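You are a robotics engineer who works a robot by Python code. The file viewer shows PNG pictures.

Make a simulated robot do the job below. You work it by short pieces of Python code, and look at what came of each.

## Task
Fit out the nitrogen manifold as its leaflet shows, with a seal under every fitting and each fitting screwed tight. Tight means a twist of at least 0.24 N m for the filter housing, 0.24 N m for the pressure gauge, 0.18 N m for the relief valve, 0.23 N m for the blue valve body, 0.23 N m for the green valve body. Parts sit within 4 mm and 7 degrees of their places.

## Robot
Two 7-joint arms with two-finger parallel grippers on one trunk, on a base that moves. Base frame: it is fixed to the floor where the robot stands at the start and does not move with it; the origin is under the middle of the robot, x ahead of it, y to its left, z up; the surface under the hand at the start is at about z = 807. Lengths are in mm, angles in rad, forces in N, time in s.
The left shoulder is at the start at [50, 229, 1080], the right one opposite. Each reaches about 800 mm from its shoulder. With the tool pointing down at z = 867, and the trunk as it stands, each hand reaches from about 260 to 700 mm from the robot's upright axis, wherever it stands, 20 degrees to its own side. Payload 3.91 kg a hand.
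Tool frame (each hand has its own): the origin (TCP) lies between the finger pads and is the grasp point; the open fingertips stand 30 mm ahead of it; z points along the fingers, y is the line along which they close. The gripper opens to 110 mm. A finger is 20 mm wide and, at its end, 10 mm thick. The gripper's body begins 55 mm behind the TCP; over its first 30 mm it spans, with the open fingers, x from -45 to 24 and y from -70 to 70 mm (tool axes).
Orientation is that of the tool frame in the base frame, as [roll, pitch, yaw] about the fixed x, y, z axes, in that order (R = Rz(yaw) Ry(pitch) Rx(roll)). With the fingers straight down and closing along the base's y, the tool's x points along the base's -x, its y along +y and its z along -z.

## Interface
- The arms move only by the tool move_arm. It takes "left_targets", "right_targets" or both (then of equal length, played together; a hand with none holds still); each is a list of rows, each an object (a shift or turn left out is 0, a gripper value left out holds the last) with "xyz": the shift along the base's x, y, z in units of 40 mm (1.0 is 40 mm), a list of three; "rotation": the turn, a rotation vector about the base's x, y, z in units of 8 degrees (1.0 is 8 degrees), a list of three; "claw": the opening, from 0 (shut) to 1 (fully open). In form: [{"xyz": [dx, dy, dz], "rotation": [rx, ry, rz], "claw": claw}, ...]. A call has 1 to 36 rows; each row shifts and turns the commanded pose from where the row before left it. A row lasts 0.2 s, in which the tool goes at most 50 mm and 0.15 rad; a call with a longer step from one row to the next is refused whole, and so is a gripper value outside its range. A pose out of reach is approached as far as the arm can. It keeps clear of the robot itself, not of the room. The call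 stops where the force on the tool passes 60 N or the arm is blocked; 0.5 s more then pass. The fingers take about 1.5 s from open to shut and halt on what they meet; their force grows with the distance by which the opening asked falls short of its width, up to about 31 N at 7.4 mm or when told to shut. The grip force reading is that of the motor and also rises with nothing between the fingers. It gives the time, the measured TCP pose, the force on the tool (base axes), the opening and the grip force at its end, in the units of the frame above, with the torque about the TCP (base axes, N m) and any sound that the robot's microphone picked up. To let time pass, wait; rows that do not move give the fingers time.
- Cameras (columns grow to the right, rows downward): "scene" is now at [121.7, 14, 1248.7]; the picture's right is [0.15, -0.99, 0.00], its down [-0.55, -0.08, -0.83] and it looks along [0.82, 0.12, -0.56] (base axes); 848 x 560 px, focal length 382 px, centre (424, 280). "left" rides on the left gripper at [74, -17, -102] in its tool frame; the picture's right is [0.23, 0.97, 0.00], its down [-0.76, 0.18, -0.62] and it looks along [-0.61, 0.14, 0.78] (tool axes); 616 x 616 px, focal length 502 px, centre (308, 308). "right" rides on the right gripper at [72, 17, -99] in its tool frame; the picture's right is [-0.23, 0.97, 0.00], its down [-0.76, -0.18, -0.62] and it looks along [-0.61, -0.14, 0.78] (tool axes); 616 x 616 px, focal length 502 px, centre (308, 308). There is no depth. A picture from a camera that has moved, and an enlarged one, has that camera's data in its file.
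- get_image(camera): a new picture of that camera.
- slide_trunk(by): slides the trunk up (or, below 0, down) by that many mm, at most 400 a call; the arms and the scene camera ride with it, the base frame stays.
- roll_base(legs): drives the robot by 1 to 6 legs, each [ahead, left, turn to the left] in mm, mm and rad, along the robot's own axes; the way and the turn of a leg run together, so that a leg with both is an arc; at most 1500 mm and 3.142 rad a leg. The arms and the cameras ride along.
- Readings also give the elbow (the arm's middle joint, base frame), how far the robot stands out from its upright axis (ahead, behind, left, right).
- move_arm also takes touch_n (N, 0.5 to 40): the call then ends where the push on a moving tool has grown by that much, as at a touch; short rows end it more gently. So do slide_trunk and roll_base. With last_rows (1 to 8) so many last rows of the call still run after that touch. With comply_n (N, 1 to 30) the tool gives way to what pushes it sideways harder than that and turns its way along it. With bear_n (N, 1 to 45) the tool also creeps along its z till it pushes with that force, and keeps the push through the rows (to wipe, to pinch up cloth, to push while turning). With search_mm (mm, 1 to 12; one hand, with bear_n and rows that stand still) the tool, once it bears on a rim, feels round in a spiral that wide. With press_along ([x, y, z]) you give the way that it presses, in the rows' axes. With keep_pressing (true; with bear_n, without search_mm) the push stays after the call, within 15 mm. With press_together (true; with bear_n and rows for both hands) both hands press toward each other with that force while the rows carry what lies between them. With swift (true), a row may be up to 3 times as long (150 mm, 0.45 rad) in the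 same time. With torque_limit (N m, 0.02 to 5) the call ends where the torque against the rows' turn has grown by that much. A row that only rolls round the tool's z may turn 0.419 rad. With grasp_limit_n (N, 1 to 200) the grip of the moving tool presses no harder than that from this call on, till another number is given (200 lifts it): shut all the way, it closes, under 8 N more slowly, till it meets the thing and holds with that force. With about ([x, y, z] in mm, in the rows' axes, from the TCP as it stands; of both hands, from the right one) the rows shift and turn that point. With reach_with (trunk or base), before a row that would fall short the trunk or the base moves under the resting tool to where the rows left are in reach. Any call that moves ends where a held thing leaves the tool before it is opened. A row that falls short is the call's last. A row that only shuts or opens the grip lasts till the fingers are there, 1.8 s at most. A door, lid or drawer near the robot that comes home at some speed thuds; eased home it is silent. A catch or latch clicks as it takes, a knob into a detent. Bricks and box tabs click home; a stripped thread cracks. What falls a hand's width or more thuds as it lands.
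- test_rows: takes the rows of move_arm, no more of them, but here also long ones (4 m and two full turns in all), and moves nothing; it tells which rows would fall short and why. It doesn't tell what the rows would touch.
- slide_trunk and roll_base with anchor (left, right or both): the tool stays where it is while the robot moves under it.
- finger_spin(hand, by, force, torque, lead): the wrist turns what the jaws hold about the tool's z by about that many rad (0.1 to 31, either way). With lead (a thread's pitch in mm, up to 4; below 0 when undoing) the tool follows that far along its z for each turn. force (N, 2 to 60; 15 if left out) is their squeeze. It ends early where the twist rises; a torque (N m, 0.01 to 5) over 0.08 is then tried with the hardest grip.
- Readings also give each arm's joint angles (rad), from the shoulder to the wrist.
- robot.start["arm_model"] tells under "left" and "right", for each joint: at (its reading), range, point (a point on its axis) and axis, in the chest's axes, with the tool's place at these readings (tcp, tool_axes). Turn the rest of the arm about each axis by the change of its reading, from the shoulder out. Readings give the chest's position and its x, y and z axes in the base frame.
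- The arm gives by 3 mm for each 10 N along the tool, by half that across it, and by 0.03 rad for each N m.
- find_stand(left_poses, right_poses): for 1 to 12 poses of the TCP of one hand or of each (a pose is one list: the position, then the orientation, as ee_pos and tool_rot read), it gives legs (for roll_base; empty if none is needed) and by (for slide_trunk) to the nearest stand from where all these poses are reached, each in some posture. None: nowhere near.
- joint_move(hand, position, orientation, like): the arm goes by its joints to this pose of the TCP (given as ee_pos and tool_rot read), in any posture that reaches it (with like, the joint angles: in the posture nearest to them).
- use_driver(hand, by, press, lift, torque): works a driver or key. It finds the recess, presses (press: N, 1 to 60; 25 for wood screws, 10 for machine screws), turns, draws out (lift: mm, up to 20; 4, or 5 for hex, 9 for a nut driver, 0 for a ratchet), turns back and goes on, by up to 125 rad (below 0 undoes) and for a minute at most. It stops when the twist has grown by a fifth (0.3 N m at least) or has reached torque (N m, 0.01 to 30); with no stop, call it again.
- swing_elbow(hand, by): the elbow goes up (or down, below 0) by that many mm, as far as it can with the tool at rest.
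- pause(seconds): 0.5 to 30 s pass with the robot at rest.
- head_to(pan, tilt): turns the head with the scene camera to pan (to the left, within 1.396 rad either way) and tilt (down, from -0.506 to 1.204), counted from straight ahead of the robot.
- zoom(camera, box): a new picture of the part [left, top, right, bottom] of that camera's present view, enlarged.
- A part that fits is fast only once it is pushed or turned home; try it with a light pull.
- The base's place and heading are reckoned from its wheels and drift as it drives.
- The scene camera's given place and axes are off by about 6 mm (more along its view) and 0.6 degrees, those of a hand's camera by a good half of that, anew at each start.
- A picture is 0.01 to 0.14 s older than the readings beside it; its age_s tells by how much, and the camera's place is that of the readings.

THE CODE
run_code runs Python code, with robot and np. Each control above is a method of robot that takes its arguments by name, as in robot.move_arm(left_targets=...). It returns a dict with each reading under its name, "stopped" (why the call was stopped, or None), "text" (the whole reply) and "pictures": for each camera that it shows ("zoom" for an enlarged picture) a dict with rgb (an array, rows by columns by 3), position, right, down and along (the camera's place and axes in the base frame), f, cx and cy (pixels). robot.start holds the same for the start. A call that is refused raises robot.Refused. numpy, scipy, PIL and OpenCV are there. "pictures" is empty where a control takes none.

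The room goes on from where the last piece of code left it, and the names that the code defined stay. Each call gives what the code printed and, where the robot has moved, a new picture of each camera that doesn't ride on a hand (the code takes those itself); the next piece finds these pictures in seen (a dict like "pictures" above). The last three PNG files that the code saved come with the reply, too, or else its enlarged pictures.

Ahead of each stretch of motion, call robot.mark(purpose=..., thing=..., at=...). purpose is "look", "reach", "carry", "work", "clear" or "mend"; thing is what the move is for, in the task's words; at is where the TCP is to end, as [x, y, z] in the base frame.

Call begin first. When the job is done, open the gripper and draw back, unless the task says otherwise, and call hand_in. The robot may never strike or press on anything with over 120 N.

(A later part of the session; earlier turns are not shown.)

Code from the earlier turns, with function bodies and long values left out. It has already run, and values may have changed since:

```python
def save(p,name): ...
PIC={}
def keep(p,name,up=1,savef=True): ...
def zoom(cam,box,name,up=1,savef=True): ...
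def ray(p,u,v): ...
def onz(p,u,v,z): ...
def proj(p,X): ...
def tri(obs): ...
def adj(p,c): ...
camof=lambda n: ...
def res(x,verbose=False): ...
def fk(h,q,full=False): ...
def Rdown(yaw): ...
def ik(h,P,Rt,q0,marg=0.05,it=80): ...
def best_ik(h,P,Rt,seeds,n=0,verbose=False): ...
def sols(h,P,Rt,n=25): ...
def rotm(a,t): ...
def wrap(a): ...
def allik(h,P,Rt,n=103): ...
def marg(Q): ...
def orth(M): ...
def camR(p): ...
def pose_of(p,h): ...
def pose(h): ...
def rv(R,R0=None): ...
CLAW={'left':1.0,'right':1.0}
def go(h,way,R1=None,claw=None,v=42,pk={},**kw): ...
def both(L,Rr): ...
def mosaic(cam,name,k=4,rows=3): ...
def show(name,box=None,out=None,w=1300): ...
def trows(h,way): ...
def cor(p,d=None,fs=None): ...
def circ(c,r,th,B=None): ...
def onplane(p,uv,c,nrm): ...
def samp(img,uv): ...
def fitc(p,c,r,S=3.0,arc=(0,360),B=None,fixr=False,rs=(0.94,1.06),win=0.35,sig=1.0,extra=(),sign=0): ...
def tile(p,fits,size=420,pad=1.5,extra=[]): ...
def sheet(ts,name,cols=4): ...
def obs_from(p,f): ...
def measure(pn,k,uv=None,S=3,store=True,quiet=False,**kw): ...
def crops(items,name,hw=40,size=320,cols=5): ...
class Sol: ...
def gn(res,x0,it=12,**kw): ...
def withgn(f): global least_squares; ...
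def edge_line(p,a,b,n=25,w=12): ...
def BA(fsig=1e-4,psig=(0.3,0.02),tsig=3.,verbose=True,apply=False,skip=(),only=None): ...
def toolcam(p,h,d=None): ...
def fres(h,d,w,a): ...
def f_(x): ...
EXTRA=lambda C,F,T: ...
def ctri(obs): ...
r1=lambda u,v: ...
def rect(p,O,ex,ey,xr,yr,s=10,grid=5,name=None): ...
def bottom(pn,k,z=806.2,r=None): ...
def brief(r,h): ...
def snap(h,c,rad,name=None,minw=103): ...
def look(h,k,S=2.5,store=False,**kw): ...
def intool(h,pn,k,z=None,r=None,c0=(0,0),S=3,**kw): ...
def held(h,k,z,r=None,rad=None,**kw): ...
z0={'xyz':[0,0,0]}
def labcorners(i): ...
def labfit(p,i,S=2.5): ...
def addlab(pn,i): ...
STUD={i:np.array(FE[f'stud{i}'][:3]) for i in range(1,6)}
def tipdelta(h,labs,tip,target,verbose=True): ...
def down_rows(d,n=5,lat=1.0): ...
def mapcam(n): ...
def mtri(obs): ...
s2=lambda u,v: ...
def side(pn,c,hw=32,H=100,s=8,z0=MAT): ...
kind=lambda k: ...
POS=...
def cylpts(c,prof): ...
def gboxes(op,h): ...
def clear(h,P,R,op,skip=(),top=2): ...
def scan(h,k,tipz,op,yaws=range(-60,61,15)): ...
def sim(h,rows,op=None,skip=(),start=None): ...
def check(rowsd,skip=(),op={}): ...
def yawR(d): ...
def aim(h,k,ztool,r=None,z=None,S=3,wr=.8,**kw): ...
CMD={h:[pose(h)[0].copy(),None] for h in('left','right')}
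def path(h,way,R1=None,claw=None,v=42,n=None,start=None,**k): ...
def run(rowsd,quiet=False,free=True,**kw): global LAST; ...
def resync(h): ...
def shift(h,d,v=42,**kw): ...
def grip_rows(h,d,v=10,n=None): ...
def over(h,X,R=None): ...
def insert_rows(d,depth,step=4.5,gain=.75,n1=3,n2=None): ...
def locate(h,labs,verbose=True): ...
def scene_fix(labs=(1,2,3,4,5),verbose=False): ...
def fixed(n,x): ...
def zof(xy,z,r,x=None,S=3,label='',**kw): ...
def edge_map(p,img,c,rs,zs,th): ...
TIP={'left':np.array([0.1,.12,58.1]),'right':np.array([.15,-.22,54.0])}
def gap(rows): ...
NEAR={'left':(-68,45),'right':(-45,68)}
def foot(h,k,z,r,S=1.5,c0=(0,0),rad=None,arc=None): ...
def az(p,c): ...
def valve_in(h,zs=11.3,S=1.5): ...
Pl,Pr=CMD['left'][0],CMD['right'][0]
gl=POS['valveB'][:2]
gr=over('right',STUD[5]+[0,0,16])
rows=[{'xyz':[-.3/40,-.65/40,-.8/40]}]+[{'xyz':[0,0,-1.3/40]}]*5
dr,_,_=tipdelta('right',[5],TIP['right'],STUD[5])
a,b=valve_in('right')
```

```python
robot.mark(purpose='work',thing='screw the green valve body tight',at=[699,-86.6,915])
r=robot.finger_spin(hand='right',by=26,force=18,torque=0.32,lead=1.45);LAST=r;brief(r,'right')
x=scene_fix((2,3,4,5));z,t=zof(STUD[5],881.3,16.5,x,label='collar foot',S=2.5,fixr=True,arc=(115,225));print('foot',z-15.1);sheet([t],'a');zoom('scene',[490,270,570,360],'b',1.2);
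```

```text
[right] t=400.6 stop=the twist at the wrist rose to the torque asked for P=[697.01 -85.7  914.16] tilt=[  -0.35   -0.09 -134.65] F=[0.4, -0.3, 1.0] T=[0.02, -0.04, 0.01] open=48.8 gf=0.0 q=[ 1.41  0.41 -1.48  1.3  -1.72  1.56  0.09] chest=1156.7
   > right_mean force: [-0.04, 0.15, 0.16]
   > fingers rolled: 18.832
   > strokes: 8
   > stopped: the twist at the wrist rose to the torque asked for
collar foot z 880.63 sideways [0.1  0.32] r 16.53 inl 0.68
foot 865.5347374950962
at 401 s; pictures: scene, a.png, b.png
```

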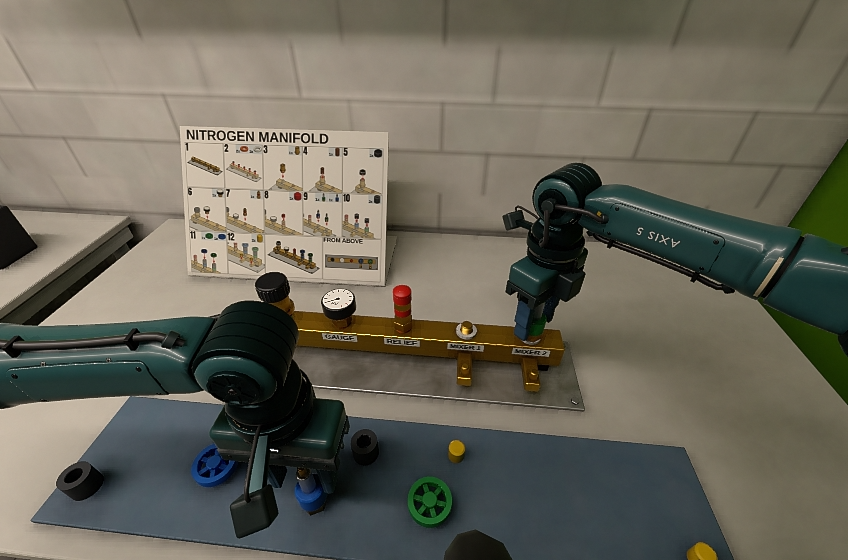

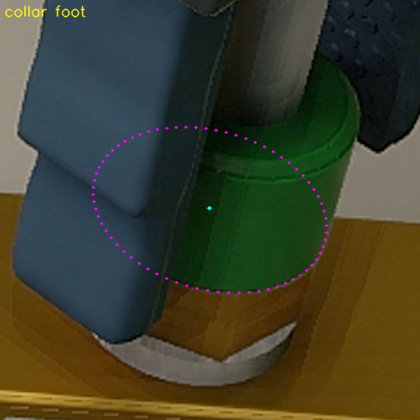

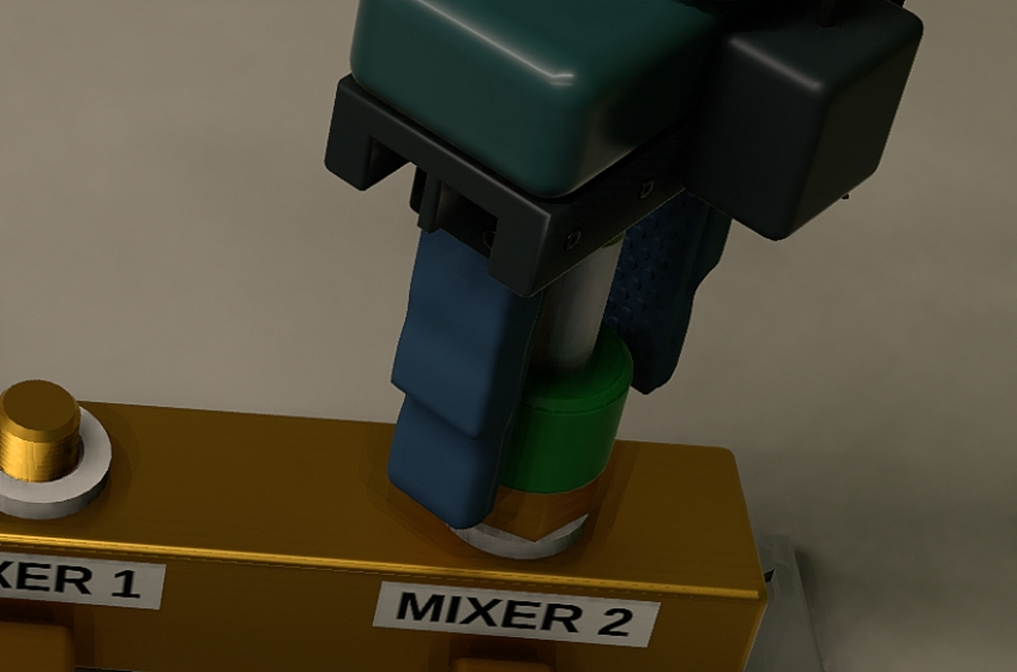

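```python
resync('right');CLAW['right']=LAST['right_opening']/110;POS['valveG']=np.array([*STUD[5][:2],865.8])
n=snap('left',[453,188,835],34);p=cor(PIC[n])
fa=fitc(p,[453,188,844.5],16.45,S=2,fixr=True,arc=(60,300),win=.25);fb=fitc(p,[453,188,821.6],16.5,S=2,arc=(125,245),fixr=True,win=.25);fb['col']=(0,255,255)
n2=snap('left',[453,188,890],14);p2=cor(PIC[n2]);fc=fitc(p2,[453,188,894.5],3.0,S=2,rs=(.95,1.05),win=.15)
for f in(fa,fb,fc):print(f['c'],f['r'],f['inl'])
c=np.median([f['c'][:2] for f in(fa,fb,fc)],axis=0);P,R=pose('left');dl=np.r_[c,806.5]-(P+R@[0,0,50.]);print(dl)
Pr=CMD['right'][0]
R_=path('right',[[*Pr[:2],1022],[570,-175,1000]],R1=yawR(0),claw=48,rfrac=(.25,1),rnd=25)
L_=path('left',[CMD['left'][0]+dl*[.6,.6,1]],n=8);rows={'left':[z0]*(len(R_)-8)+L_,'right':R_}
if check(rows,skip=('valveB',)):
    robot.mark(purpose='reach',thing='blue valve body; right hand draws back from the green one',at=[453,188,856.5])
    r=run(rows);a,b=valve_in('left',12,S=2.5);sheet([('g',tile(p,[fa,fb])),('pin',tile(p2,[fc],pad=3)),a['tile'],b['tile']],'a')
```

```text
[452.83 188.17 844.5 ] 16.45 0.7375
[452.99 188.17 821.6 ] 16.5 0.975
[453.05 188.26 894.5 ] 3.000729691569093 0.8833333333333333
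[  0.66  -1.3  -35.54]
left least clearance (39.7, 'sleeveM', 24)
right least clearance (5.3, 'valveG', 2)
every row is in reach
[left] t=406.1 stop=None P=[453.19 187.76 856.26] tilt=[-0.07  0.09  0.13] F=[0.5, 0.5, -0.5] T=[0.02, -0.01, 0.01] open=48.2 gf=0.1 q=[ 1.05  0.87 -1.46  2.32  1.13 -1.58  1.43] chest=1156.7
   off the commanded pose [-0.06  0.31  1.42] [-0.07  0.07  0.11]
[right] t=406.1 stop=None P=[ 571.02 -177.08 1000.02] tilt=[ 0.07 -0.19  0.01] F=[0.1, 0.2, 0.1] T=[-0.04, -0.01, -0.01] open=48.8 gf=0.0 q=[ 1.49  0.89 -1.36  1.97 -1.56  1.72 -2.06] chest=1156.7
   off the commanded pose [ 1.02 -2.08  0.02] [ 0.07 -0.19  0.01]
Lz148 collar foot in tool [ 0.23 -0.18 35.  ] r 16.50 -> by radius [ 0.23 -0.18 35.  ] rms 0.04 inl 1.00
Lz148 shoulder in tool [-0.2  -0.51 12.  ] r 16.45 -> by radius [-0.2  -0.51 12.  ] rms 0.07 inl 0.61
at 406 s; pictures: scene, a.png
```

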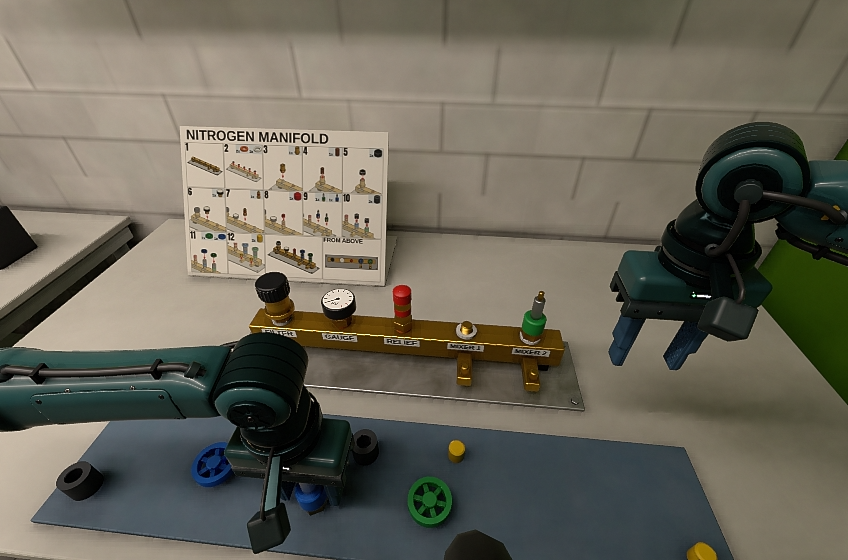

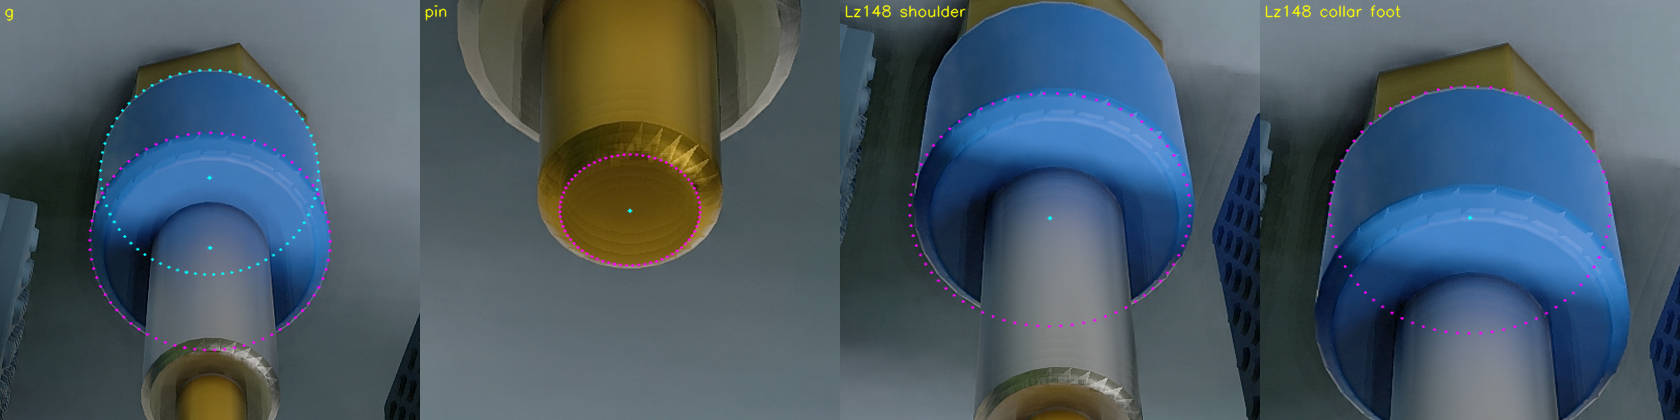

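```python
r=run({'left':[{'claw':0.},z0]},grasp_limit_n=25);a,b=valve_in('left',11.8,S=1.5)
TIP['left']=np.array([b['c'][0],.15,49.8]);Pl=CMD['left'][0];gl=over('left',STUD[4]+[0,0,16])
rows={'left':path('left',[[*Pl[:2],930],[*gl[:2],982],gl],R1=yawR(0),rnd=28)}
if abs(LAST['left_opening']-32)<3 and check(rows,skip=('valveB',),op={'left':33}):
    robot.mark(purpose='carry',thing='blue valve body onto the MIXER 1 stud',at=[699,13.3,920])
    r=run(rows)
    a,b=valve_in('left',11.8);TIP['left'][0]=b['c'][0]-.1;dl,_,_=tipdelta('left',[4],TIP['left'],STUD[4]);sheet([a['tile'],b['tile']],'a');zoom('scene',[425,260,505,350],'b',1.2)
```

```text
[left] t=407.3 stop=None P=[452.52 189.45 856.42] tilt=[-0.02  0.13  0.15] F=[-0.2, -0.7, 0.8] T=[-0.03, -0.02, 0.0] open=32.2 gf=23.3 q=[ 1.05  0.88 -1.46  2.32  1.13 -1.58  1.43] chest=1156.7
   > left_mean force: [-0.07, -0.37, 0.24]
   off the commanded pose [-0.71  1.94  1.3 ] [-0.01  0.1   0.11]
Lz149 collar foot in tool [ 0.34  0.07 34.8 ] r 16.50 -> by radius [ 0.34  0.07 34.8 ] rms 0.04 inl 1.00
Lz149 shoulder in tool [-0.11 -0.19 11.8 ] r 16.45 -> by radius [-0.11 -0.19 11.8 ] rms 0.08 inl 0.58
left least clearance (39.8, 'redcap', 8)
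every row is in reach
[left] t=410.1 stop=None P=[699.46  13.26 944.09] tilt=[-0.16  0.13  0.03] F=[-1.0, 0.6, -2.0] T=[0.0, 0.0, -0.01] open=32.2 gf=22.6 q=[ 1.4   0.03 -1.35  1.02  1.32 -1.67  0.96] chest=1156.4
   off the commanded pose [ 0.1   0.05 -0.35] [-0.16  0.13  0.03]
Lz150 collar foot in tool [ 0.32  0.12 34.8 ] r 16.50 -> by radius [ 0.32  0.12 34.8 ] rms 0.03 inl 0.95
Lz150 shoulder in tool [ 0.63  0.1  11.8 ] r 16.45 -> by radius [ 0.63  0.1  11.8 ] rms 0.05 inl 0.95
left located with 4 corners, shift [-0.35  0.43  0.15] worst 0.4 
left tip at [698.76  13.73 894.43] to go [  0.27  -0.38 -15.8 ] tilt [-0.15  0.14  0.03]
at 410 s; pictures: scene, a.png, b.png
```

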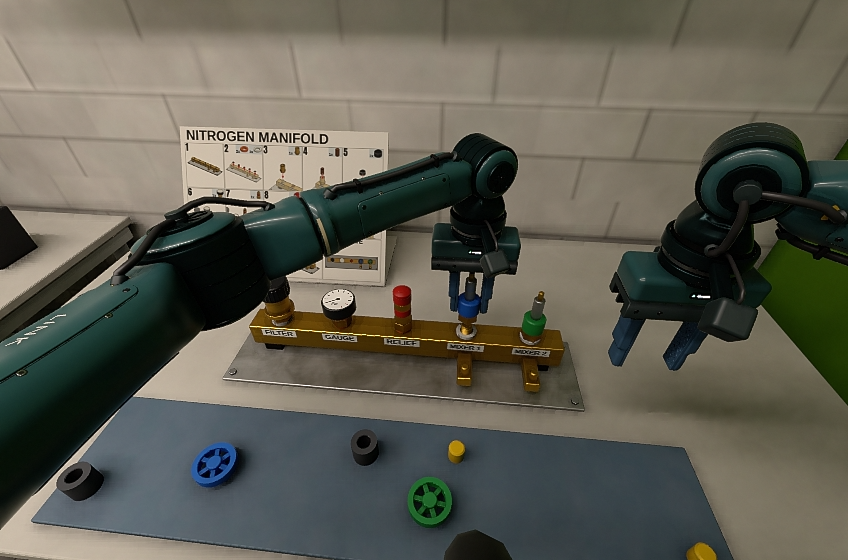

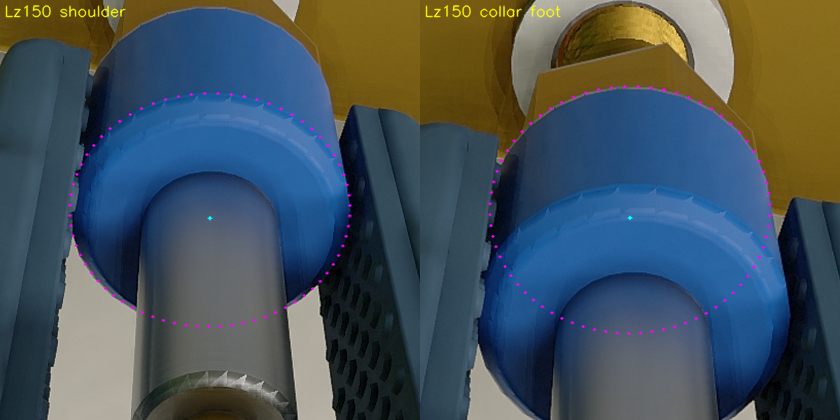

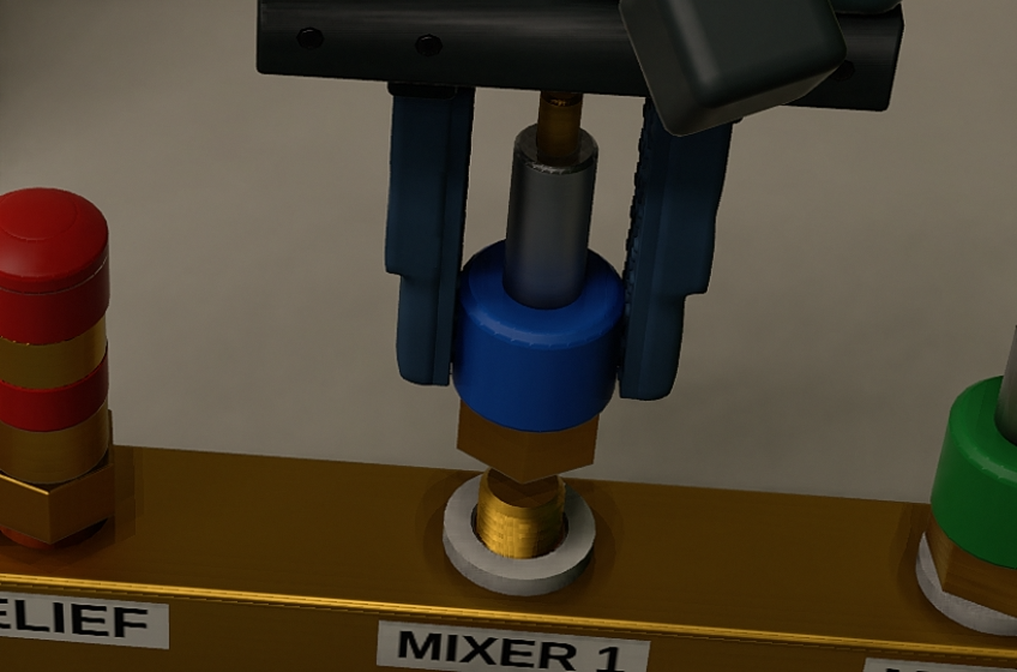

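```python
r=run({'left':insert_rows(dl+[.2,0,0],11.2,step=1.6,gain=.8)},touch_n=7)
dl,_,_=tipdelta('left',[4],TIP['left'],STUD[4]);a,b=valve_in('left',11.8)
zoom('scene',[425,270,505,360],'b',1.2);
```

```text
[left] t=412.9 stop=None P=[699.82  13.91 918.49] tilt=[-0.04  0.08  0.14] F=[-0.9, -0.4, 0.9] T=[0.02, 0.01, -0.09] open=32.2 gf=23.4 q=[ 1.39  0.03 -1.4   1.01  1.33 -1.61  0.96] chest=1155.9
   off the commanded pose [0.07 1.   1.13] [-0.02  0.06  0.14]
left located with 4 corners, shift [-0.42 -0.55  0.95] worst 0.8 
left tip at [699.1   13.45 869.63] to go [-0.08 -0.09  9.  ] tilt [-0.03  0.09  0.11]
Lz153 collar foot in tool [ 0.38  0.09 34.8 ] r 16.50 -> by radius [ 0.38  0.09 34.8 ] rms 0.04 inl 0.95
Lz153 shoulder in tool [-0.23  0.1  11.8 ] r 16.45 -> by radius [-0.23  0.1  11.8 ] rms 0.05 inl 0.71
at 413 s; pictures: scene, b.png
```

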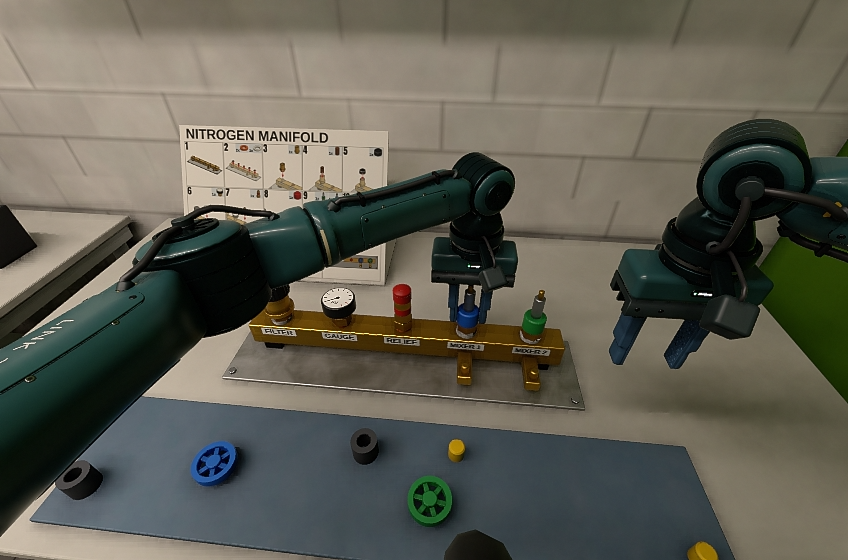

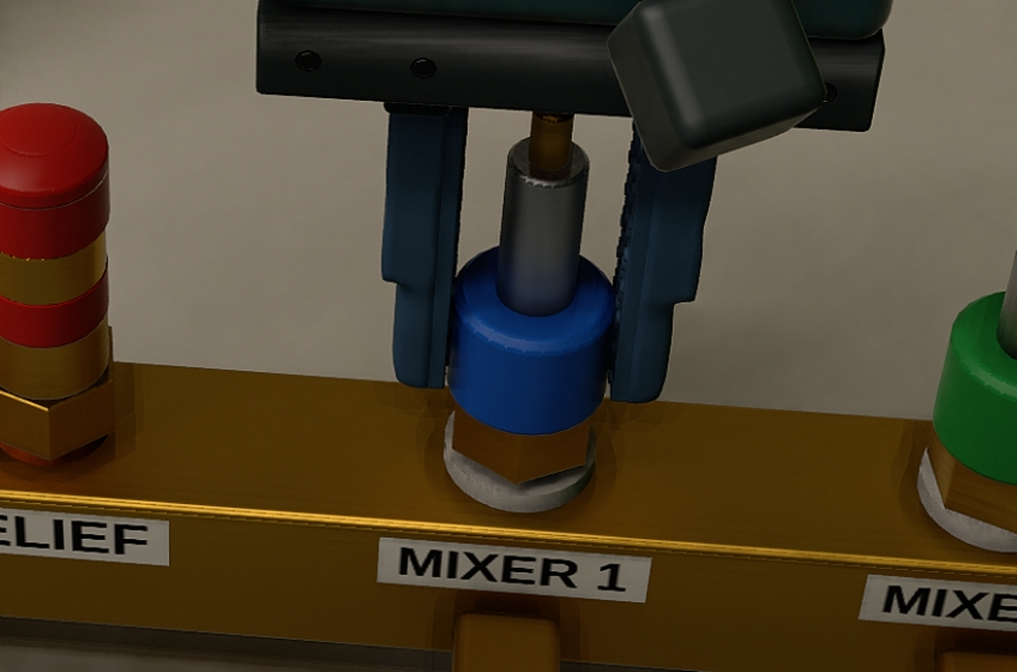

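```python
robot.mark(purpose='work',thing='screw the blue valve body tight',at=[699,13.3,915])
r=robot.finger_spin(hand='left',by=26,force=18,torque=0.32,lead=1.45);LAST=r;brief(r,'left')
x=scene_fix((3,4,5));z,t=zof(STUD[4],881.0,16.5,x,label='collar foot',S=2.5,fixr=True,arc=(130,230));print('foot',z-15.1)
z,t2=zof(STUD[5],881.0,16.5,x,label='green collar foot',S=2.5,fixr=True,arc=(100,240));z,t3=zof(STUD[5],954,3,x,label='green pin',S=2.,fixr=True,win=.15);sheet([t,t2,t3],'a');zoom('scene',[425,270,505,360],'b',1.2);
```

```text
[left] t=480.1 stop=the twist at the wrist rose to the torque asked for P=[697.68  12.59 915.68] tilt=[   0.57    0.06 -144.5 ] F=[0.3, 0.5, -0.3] T=[0.01, 0.03, 0.03] open=50.0 gf=0.1 q=[ 1.17 -0.04 -1.    1.02  0.9  -1.81 -1.66] chest=1155.8
   > left_mean force: [0.07, -0.08, -0.08]
   > fingers rolled: 18.326
   > strokes: 8
   > stopped: the twist at the wrist rose to the torque asked for
collar foot z 880.56 sideways [0.01 0.2 ] r 16.52 inl 1.00
foot 865.4582417280922
green collar foot z 880.66 sideways [0.04 0.15] r 16.51 inl 1.00
green pin z 953.15 sideways [-0.02 -0.07] r 3.01 inl 0.64
at 480 s; pictures: scene, a.png, b.png
```

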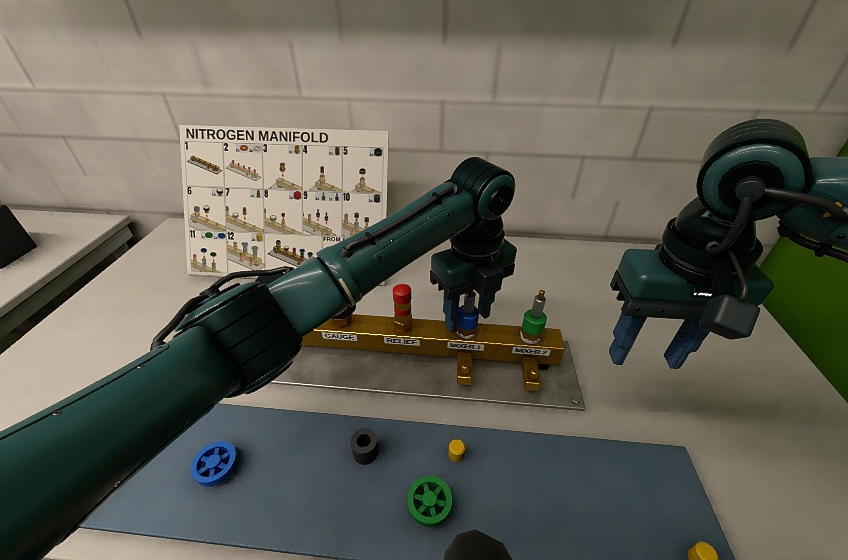

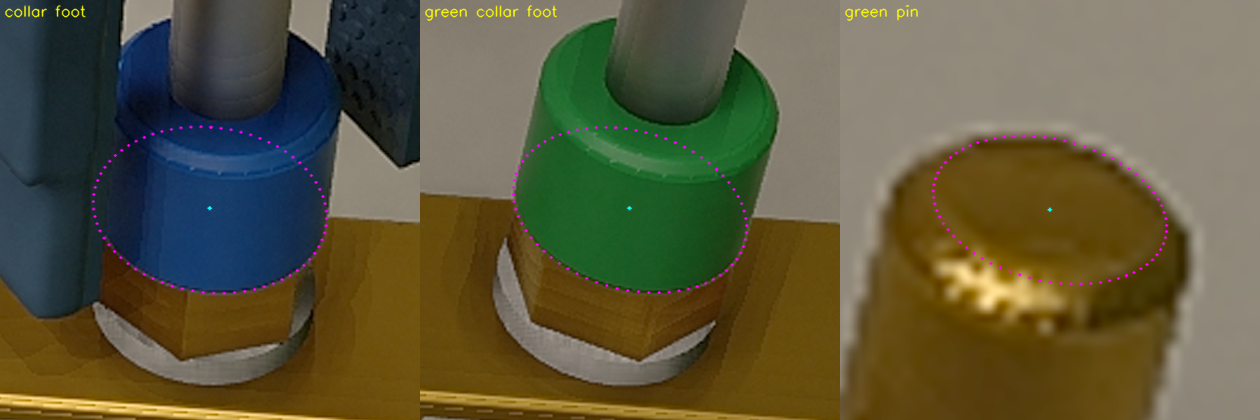

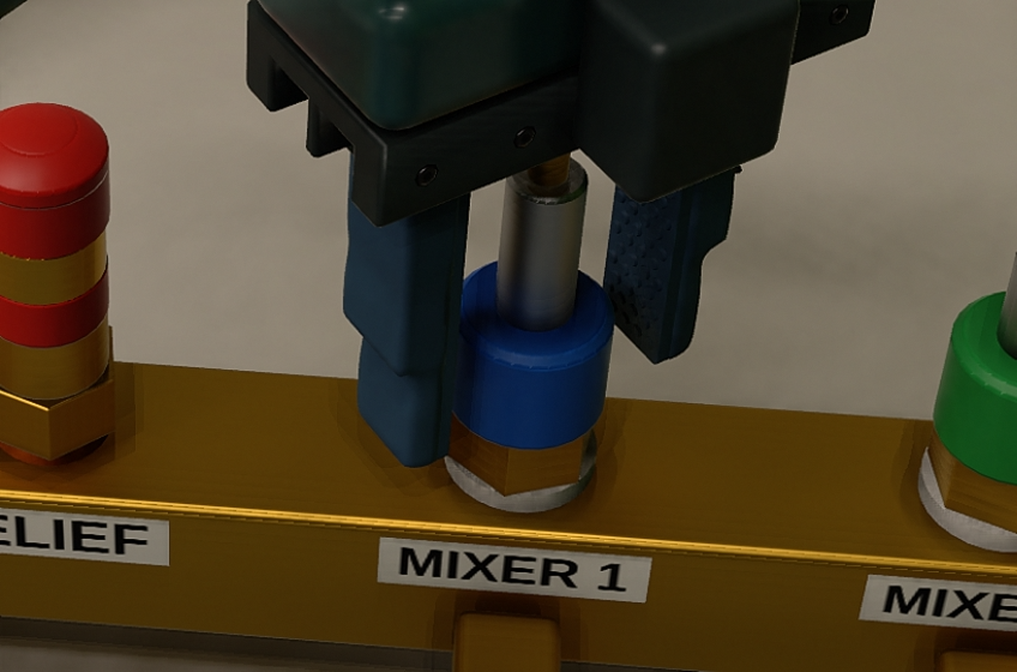

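```python
resync('left');CLAW['left']=LAST['left_opening']/110;POS['valveB']=np.array([*STUD[4][:2],865.5]);POS['valveG'][2]=865.5
Pl=CMD['left'][0];gl=POS['sleeveL'][:2];gr=POS['sleeveM'][:2]
L_=path('left',[[*Pl[:2],1022],[560,250,1005],[*gl,945],[*gl,880]],R1=yawR(0),claw=49,rfrac=(.13,.8),rnd=25)
R_=path('right',[[*gr,945],[*gr,880]],R1=yawR(0),claw=49,rnd=30)
print(len(L_),len(R_));rows={'left':L_,'right':[z0]*(len(L_)-len(R_))+R_};print(gap(rows))
if gap(rows)>200 and check(rows):
    robot.mark(purpose='reach',thing='two black sleeves',at=[*map(float,gl),846.5])
    r=run(rows);dl,t1=aim('left','sleeveL',10,r=16.93,S=2.5);dr,t2=aim('right','sleeveM',10,r=16.93,S=2.5);sheet([t1,t2],'a')
```

```text
31 12
227.1468067531341
left least clearance (7.9, 'valveB', 0)
right least clearance (13.1, 'sleeveM', 30)
every row is in reach
[left] t=486.7 stop=None P=[443.32 472.16 878.58] tilt=[-0.25 -0.27 -0.15] F=[0.1, 0.6, -0.6] T=[0.02, -0.01, 0.0] open=50.0 gf=0.0 q=[ 1.15  1.75 -1.51  2.13  1.44 -1.23  0.4 ] chest=1155.5
   off the commanded pose [ 1.47 -2.91 -1.42] [-0.25 -0.27 -0.15]
[right] t=486.7 stop=None P=[519.61 138.17 882.13] tilt=[-0.01 -0.1   0.46] F=[0.7, 0.8, -0.5] T=[0.02, -0.04, 0.03] open=48.8 gf=0.1 q=[ 1.36 -0.06 -1.62  1.52 -1.78  1.53 -1.56] chest=1155.5
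   off the commanded pose [ 1.54 -1.73  2.13] [-0.01 -0.1   0.46]
Lz160 sleeveL at [442.63 474.53 836.85] r 17.00 rms 0.04 inl 0.93 to go [ -0.74   2.41 -31.73]
Rz161 sleeveM at [517.6  140.13 836.7 ] r 16.97 rms 0.04 inl 0.98 to go [ -2.03   1.97 -35.43]
at 487 s; pictures: scene, a.png
```

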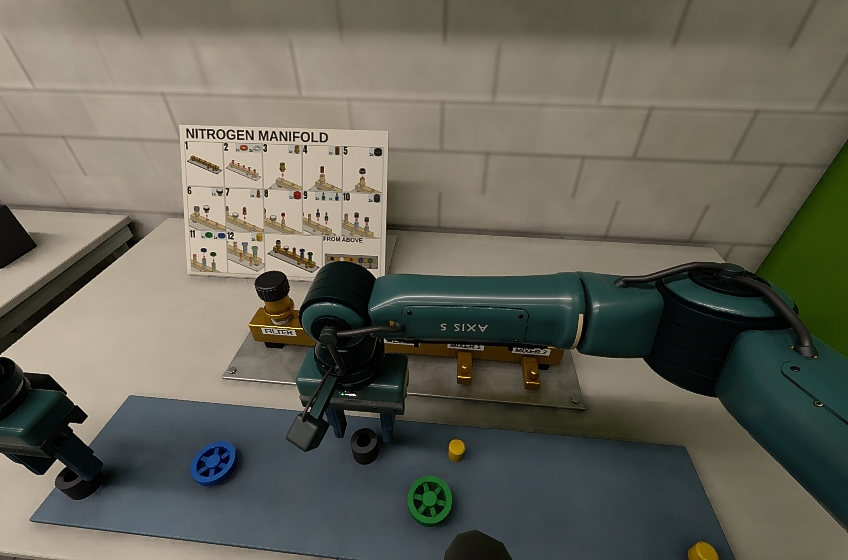

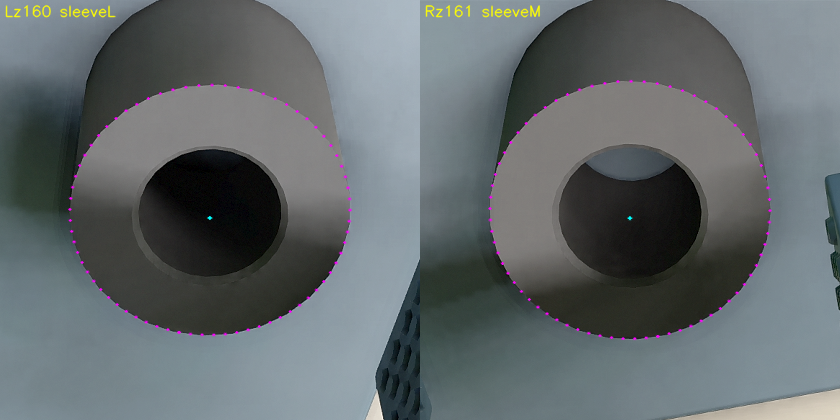

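```python
g=np.array([.65,.65,1])
r=run({'left':grip_rows('left',dl*g,n=6),'right':grip_rows('right',dr*g,n=6)},grasp_limit_n=22)
a=held('left','sleeveL',10,r=16.95,S=2.5,rad=28);b=held('right','sleeveM',10,r=16.95,S=2.5,rad=28);sheet([a['tile'],b['tile']],'a')
if a['inl']>.55 and b['inl']>.55:
    TIP={'left':a['c3']+[0,0,29.9],'right':b['c3']+[0,0,29.9]};SL={'left':a['c3'],'right':b['c3']}
    STEM={i:np.array([*STUD[i][:2],941.5]) for i in(4,5)}
    Pl,Pr=CMD['left'][0],CMD['right'][0];gr=over('right',STEM[5]+[0,0,19])
    rows=both(dict(way=[[*Pl[:2],930],[600,270,1020]],R1=yawR(0),rnd=35),dict(way=[[*Pr[:2],915],[610,20,1010],[*gr[:2],1030],gr],R1=yawR(0),rnd=25))
    if gap(rows)>200 and check(rows,skip=('sleeveL','sleeveM'),op={'left':34,'right':34}):
        robot.mark(purpose='carry',thing='black sleeve onto the green valve body',at=[699,-86.6,946])
        r=run(rows)
        b=held('right','sleeveM',SL['right'][2],r=16.95,S=1,rad=28,c0=SL['right'][:2]);dr,_,_=tipdelta('right',[5],TIP['right'],STEM[5]);zoom('right',[150,40,470,360],'b',1.2)
```

```text
[left] t=489.3 stop=None P=[442.21 478.11 846.98] tilt=[-0.24 -0.27 -0.12] F=[0.0, -0.5, 0.6] T=[-0.03, 0.01, -0.05] open=33.3 gf=19.6 q=[ 1.1   1.72 -1.56  2.08  1.4  -1.13  0.41] chest=1155.5
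   > left_mean force: [-0.02, -0.05, 0.17]
   off the commanded pose [ 0.55  2.05 -1.01] [-0.21 -0.23 -0.1 ]
[right] t=489.3 stop=None P=[519.25 140.9  843.02] tilt=[ 0.04 -0.19  0.42] F=[-0.6, 0.5, 0.5] T=[0.02, 0.02, 0.0] open=31.6 gf=19.4 q=[ 1.3  -0.08 -1.67  1.48 -1.83  1.47 -1.58] chest=1155.5
   > right_mean force: [-0.05, -0.15, -0.08]
   off the commanded pose [ 2.18  0.07 -1.98] [ 0.04 -0.17  0.35]
Lz162 sleeveL in tool [ 0.54  0.02 10.  ] r 16.82 -> by radius [-0.04  0.16 10.87] rms 0.04 inl 0.75
Rz163 sleeveM in tool [-0.93 -0.67 10.  ] r 17.31 -> by radius [ 0.66 -0.27  7.54] rms 0.04 inl 0.81
left least clearance (79.6, 'cap', 11)
right least clearance (16.7, 'valveG', 11)
every row is in reach
[left] t=492.2 stop=None P=[ 601.08  269.59 1019.23] tilt=[-0.16 -0.21 -0.03] F=[-0.1, -0.4, -0.3] T=[-0.01, 0.01, 0.0] open=33.3 gf=20.2 q=[ 1.53  0.93 -1.34  1.85  1.6  -1.77  0.93] chest=1152.6
   off the commanded pose [ 1.08 -0.41 -0.77] [-0.16 -0.21 -0.03]
[right] t=492.2 stop=None P=[700.78 -90.54 999.16] tilt=[ 0.05 -0.06 -0.1 ] F=[1.1, 0.3, 0.2] T=[0.02, 0.02, -0.03] open=31.6 gf=19.6 q=[ 1.55  0.41 -1.41  1.3  -1.63  1.71 -2.26] chest=1152.6
   off the commanded pose [ 1.18 -4.22  1.22] [ 0.05 -0.06 -0.1 ]
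Rz164 sleeveM in tool [ 0.65 -0.25  7.54] r 16.93 -> by radius [ 0.56 -0.28  7.69] rms 0.04 inl 0.63
right located with 4 corners, shift [0.29 1.15 0.16] worst 0.7 
right tip at [700.49 -89.46 961.88] to go [ -1.55   2.88 -20.38] tilt [ 0.05 -0.06  0.02]
at 492 s; pictures: scene, a.png, b.png
```

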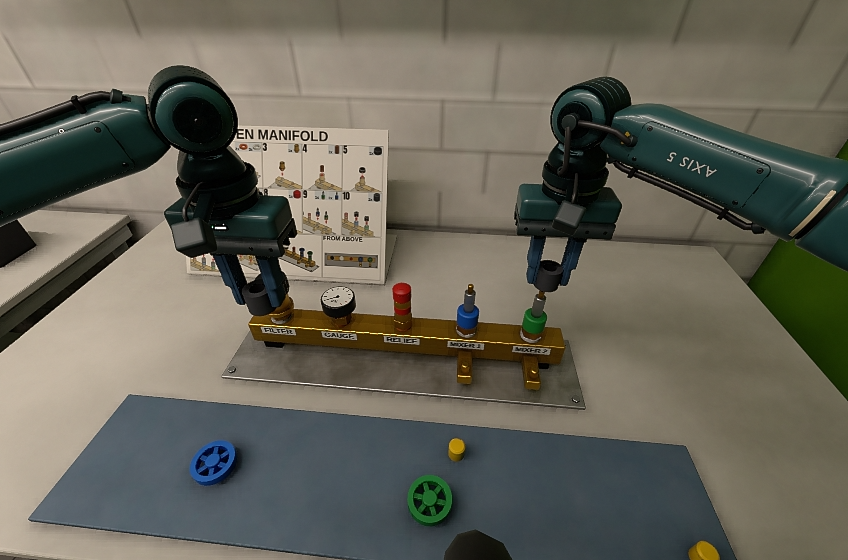

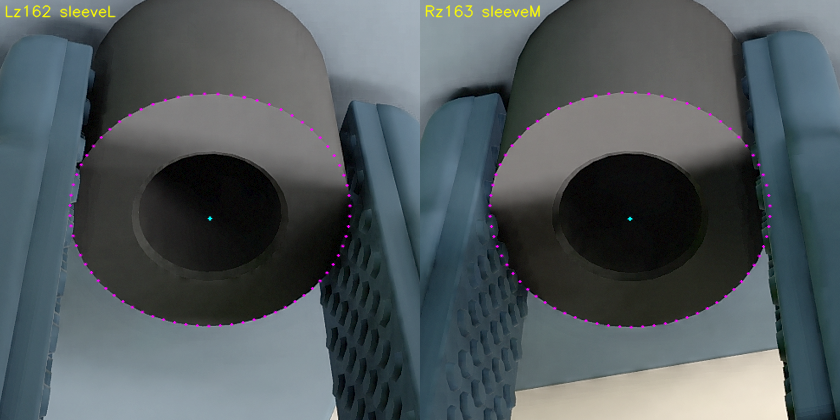

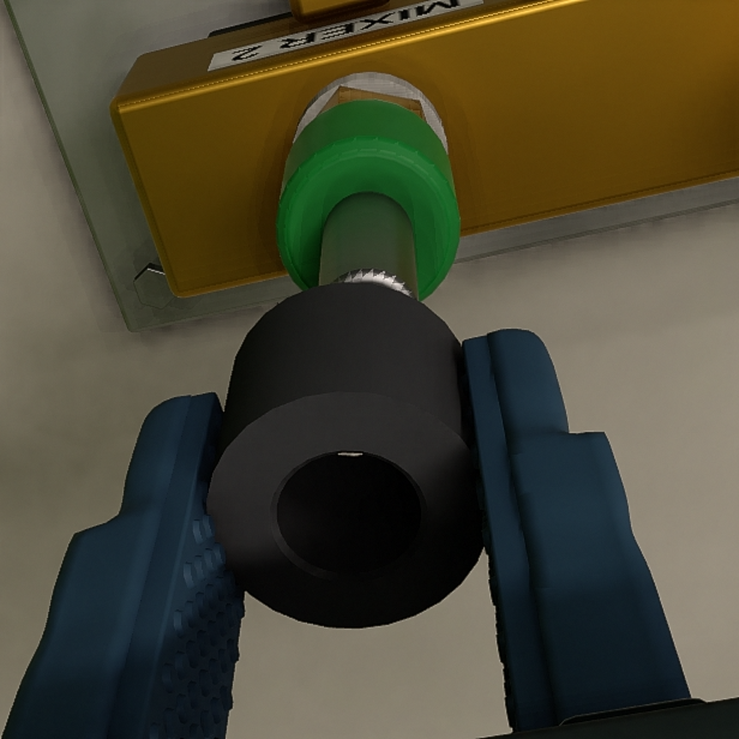

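```python
r=run({'right':insert_rows(dr,36.5,step=4.2,gain=.85,n1=4)},touch_n=8)
b=held('right','sleeveM',SL['right'][2],r=16.95,S=1,rad=28,c0=SL['right'][:2]);dr,_,_=tipdelta('right',[5],TIP['right'],[*STUD[5][:2],905.5]);zoom('scene',[495,260,585,350],'b',1.2)
```

```text
[right] t=494.3 stop=stopped in row 8 (right hand): the force on the tool changed by as much as was asked; the commanded pose now lies on the row's line, as far along as the tool got P=[700.17 -86.53 975.44] tilt=[-0.05 -0.18 -0.11] F=[1.6, -2.2, 0.8] T=[-0.05, -0.03, 0.03] open=31.6 gf=19.7 q=[ 1.51  0.4  -1.43  1.31 -1.66  1.67 -2.25] chest=1152.6
   > stopped in row 8 (right hand): the force on the tool changed by as much as was asked; the commanded pose now lies on the row's line, as far along as the tool got
   off the commanded pose [ 1.89 -2.66 34.37] [-0.05 -0.18 -0.11]
Rz166 sleeveM in tool [ 0.65 -0.28  7.54] r 16.93 -> by radius [ 0.54 -0.3   7.71] rms 0.05 inl 0.65
right located with 4 corners, shift [-0.48  0.92  0.13] worst 0.5 
right tip at [699.13 -85.88 938.11] to go [ -0.2   -0.71 -32.61] tilt [-0.05 -0.17 -0.09]
at 494 s; pictures: scene, b.png
```

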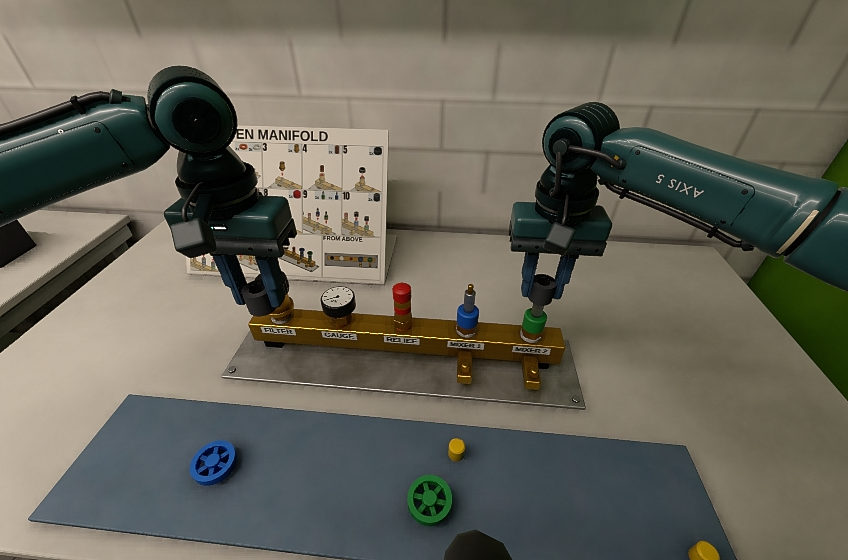

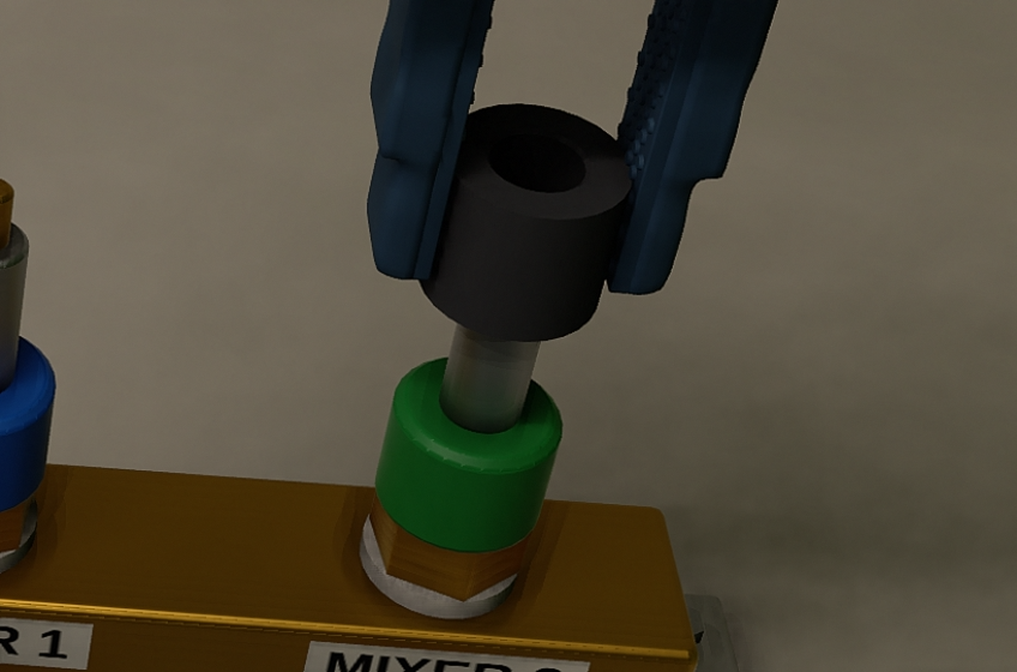

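```python
rows=[{'xyz':[0,-.8/40,-2./40]}]+[{'xyz':[0,0,-4.5/40]}]*6+[{'xyz':[0,0,-2.5/40]},{'xyz':[0,0,-1.5/40]},{'xyz':[0,0,-1./40]}]
r=run({'right':rows},touch_n=10)
b=held('right','sleeveM',SL['right'][2],r=16.95,S=1,rad=28,c0=SL['right'][:2]);dr,_,_=tipdelta('right',[5],TIP['right'],[*STUD[5][:2],905.5]);zoom('scene',[495,260,585,350],'b',1.2)
```

```text
[right] t=496.8 stop=None P=[699.46 -86.29 942.18] tilt=[-0.18 -0.18 -0.14] F=[2.7, -3.2, 1.1] T=[-0.05, -0.06, 0.04] open=31.6 gf=19.1 q=[ 1.46  0.41 -1.45  1.31 -1.69  1.61 -2.25] chest=1152.6
   off the commanded pose [1.18 1.04 0.74] [-0.18 -0.18 -0.14]
Rz168 sleeveM in tool [ 0.65 -0.27  7.54] r 16.93 -> by radius [ 0.56 -0.3   7.68] rms 0.05 inl 0.57
right located with 4 corners, shift [0.2  0.91 0.4 ] worst 1.2 
right tip at [699.13 -85.71 905.13] to go [-0.19 -0.87  0.37] tilt [-0.18 -0.18 -0.1 ]
at 497 s; pictures: scene, b.png
```

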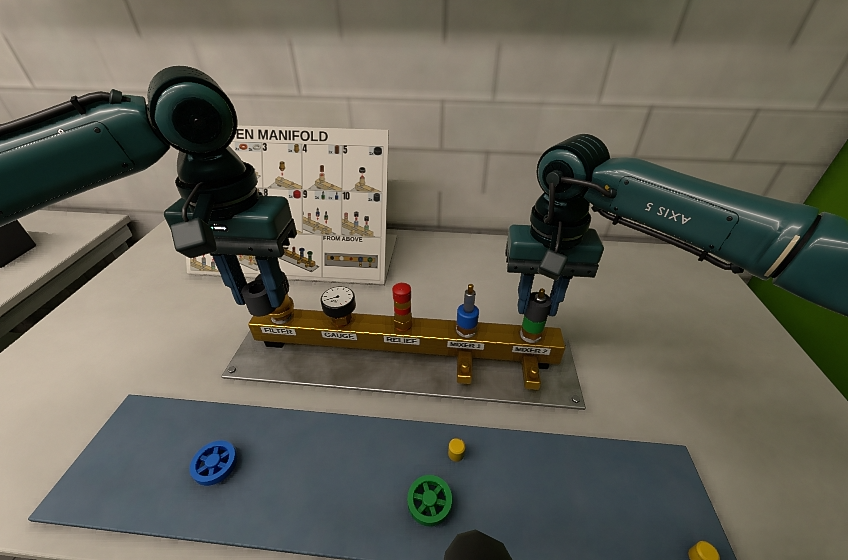

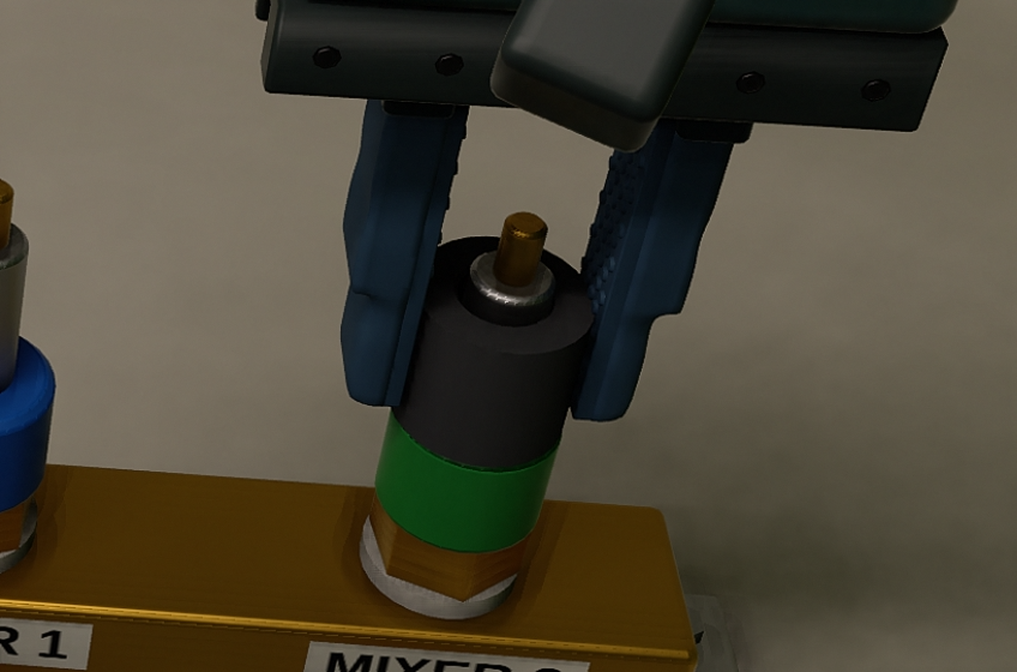

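```python
r=run({'right':[{'xyz':[.3/40,-.6/40,-1.8/40]},z0,z0]},free=False);tipdelta('right',[5],TIP['right'],[*STUD[5][:2],905.5])
```

```text
[right] t=497.4 stop=None P=[699.7  -85.41 943.08] tilt=[ 0.04 -0.23  0.01] F=[3.1, -1.2, 5.9] T=[-0.04, -0.04, 0.01] open=31.6 gf=19.4 q=[ 1.46  0.41 -1.45  1.31 -1.69  1.61 -2.26] chest=1152.7
   > right_mean force: [3.02, -1.7, 5.85]
   off the commanded pose [0.89 2.31 3.29] [ 0.07 -0.21  0.03]
right located with 4 corners, shift [-0.07 -0.14 -0.58] worst 0.8 
right tip at [699.1  -85.82 905.04] to go [-0.16 -0.76  0.46] tilt [ 0.05 -0.23 -0.03]
at 497 s; pictures: scene, 1053_zoom.png
```

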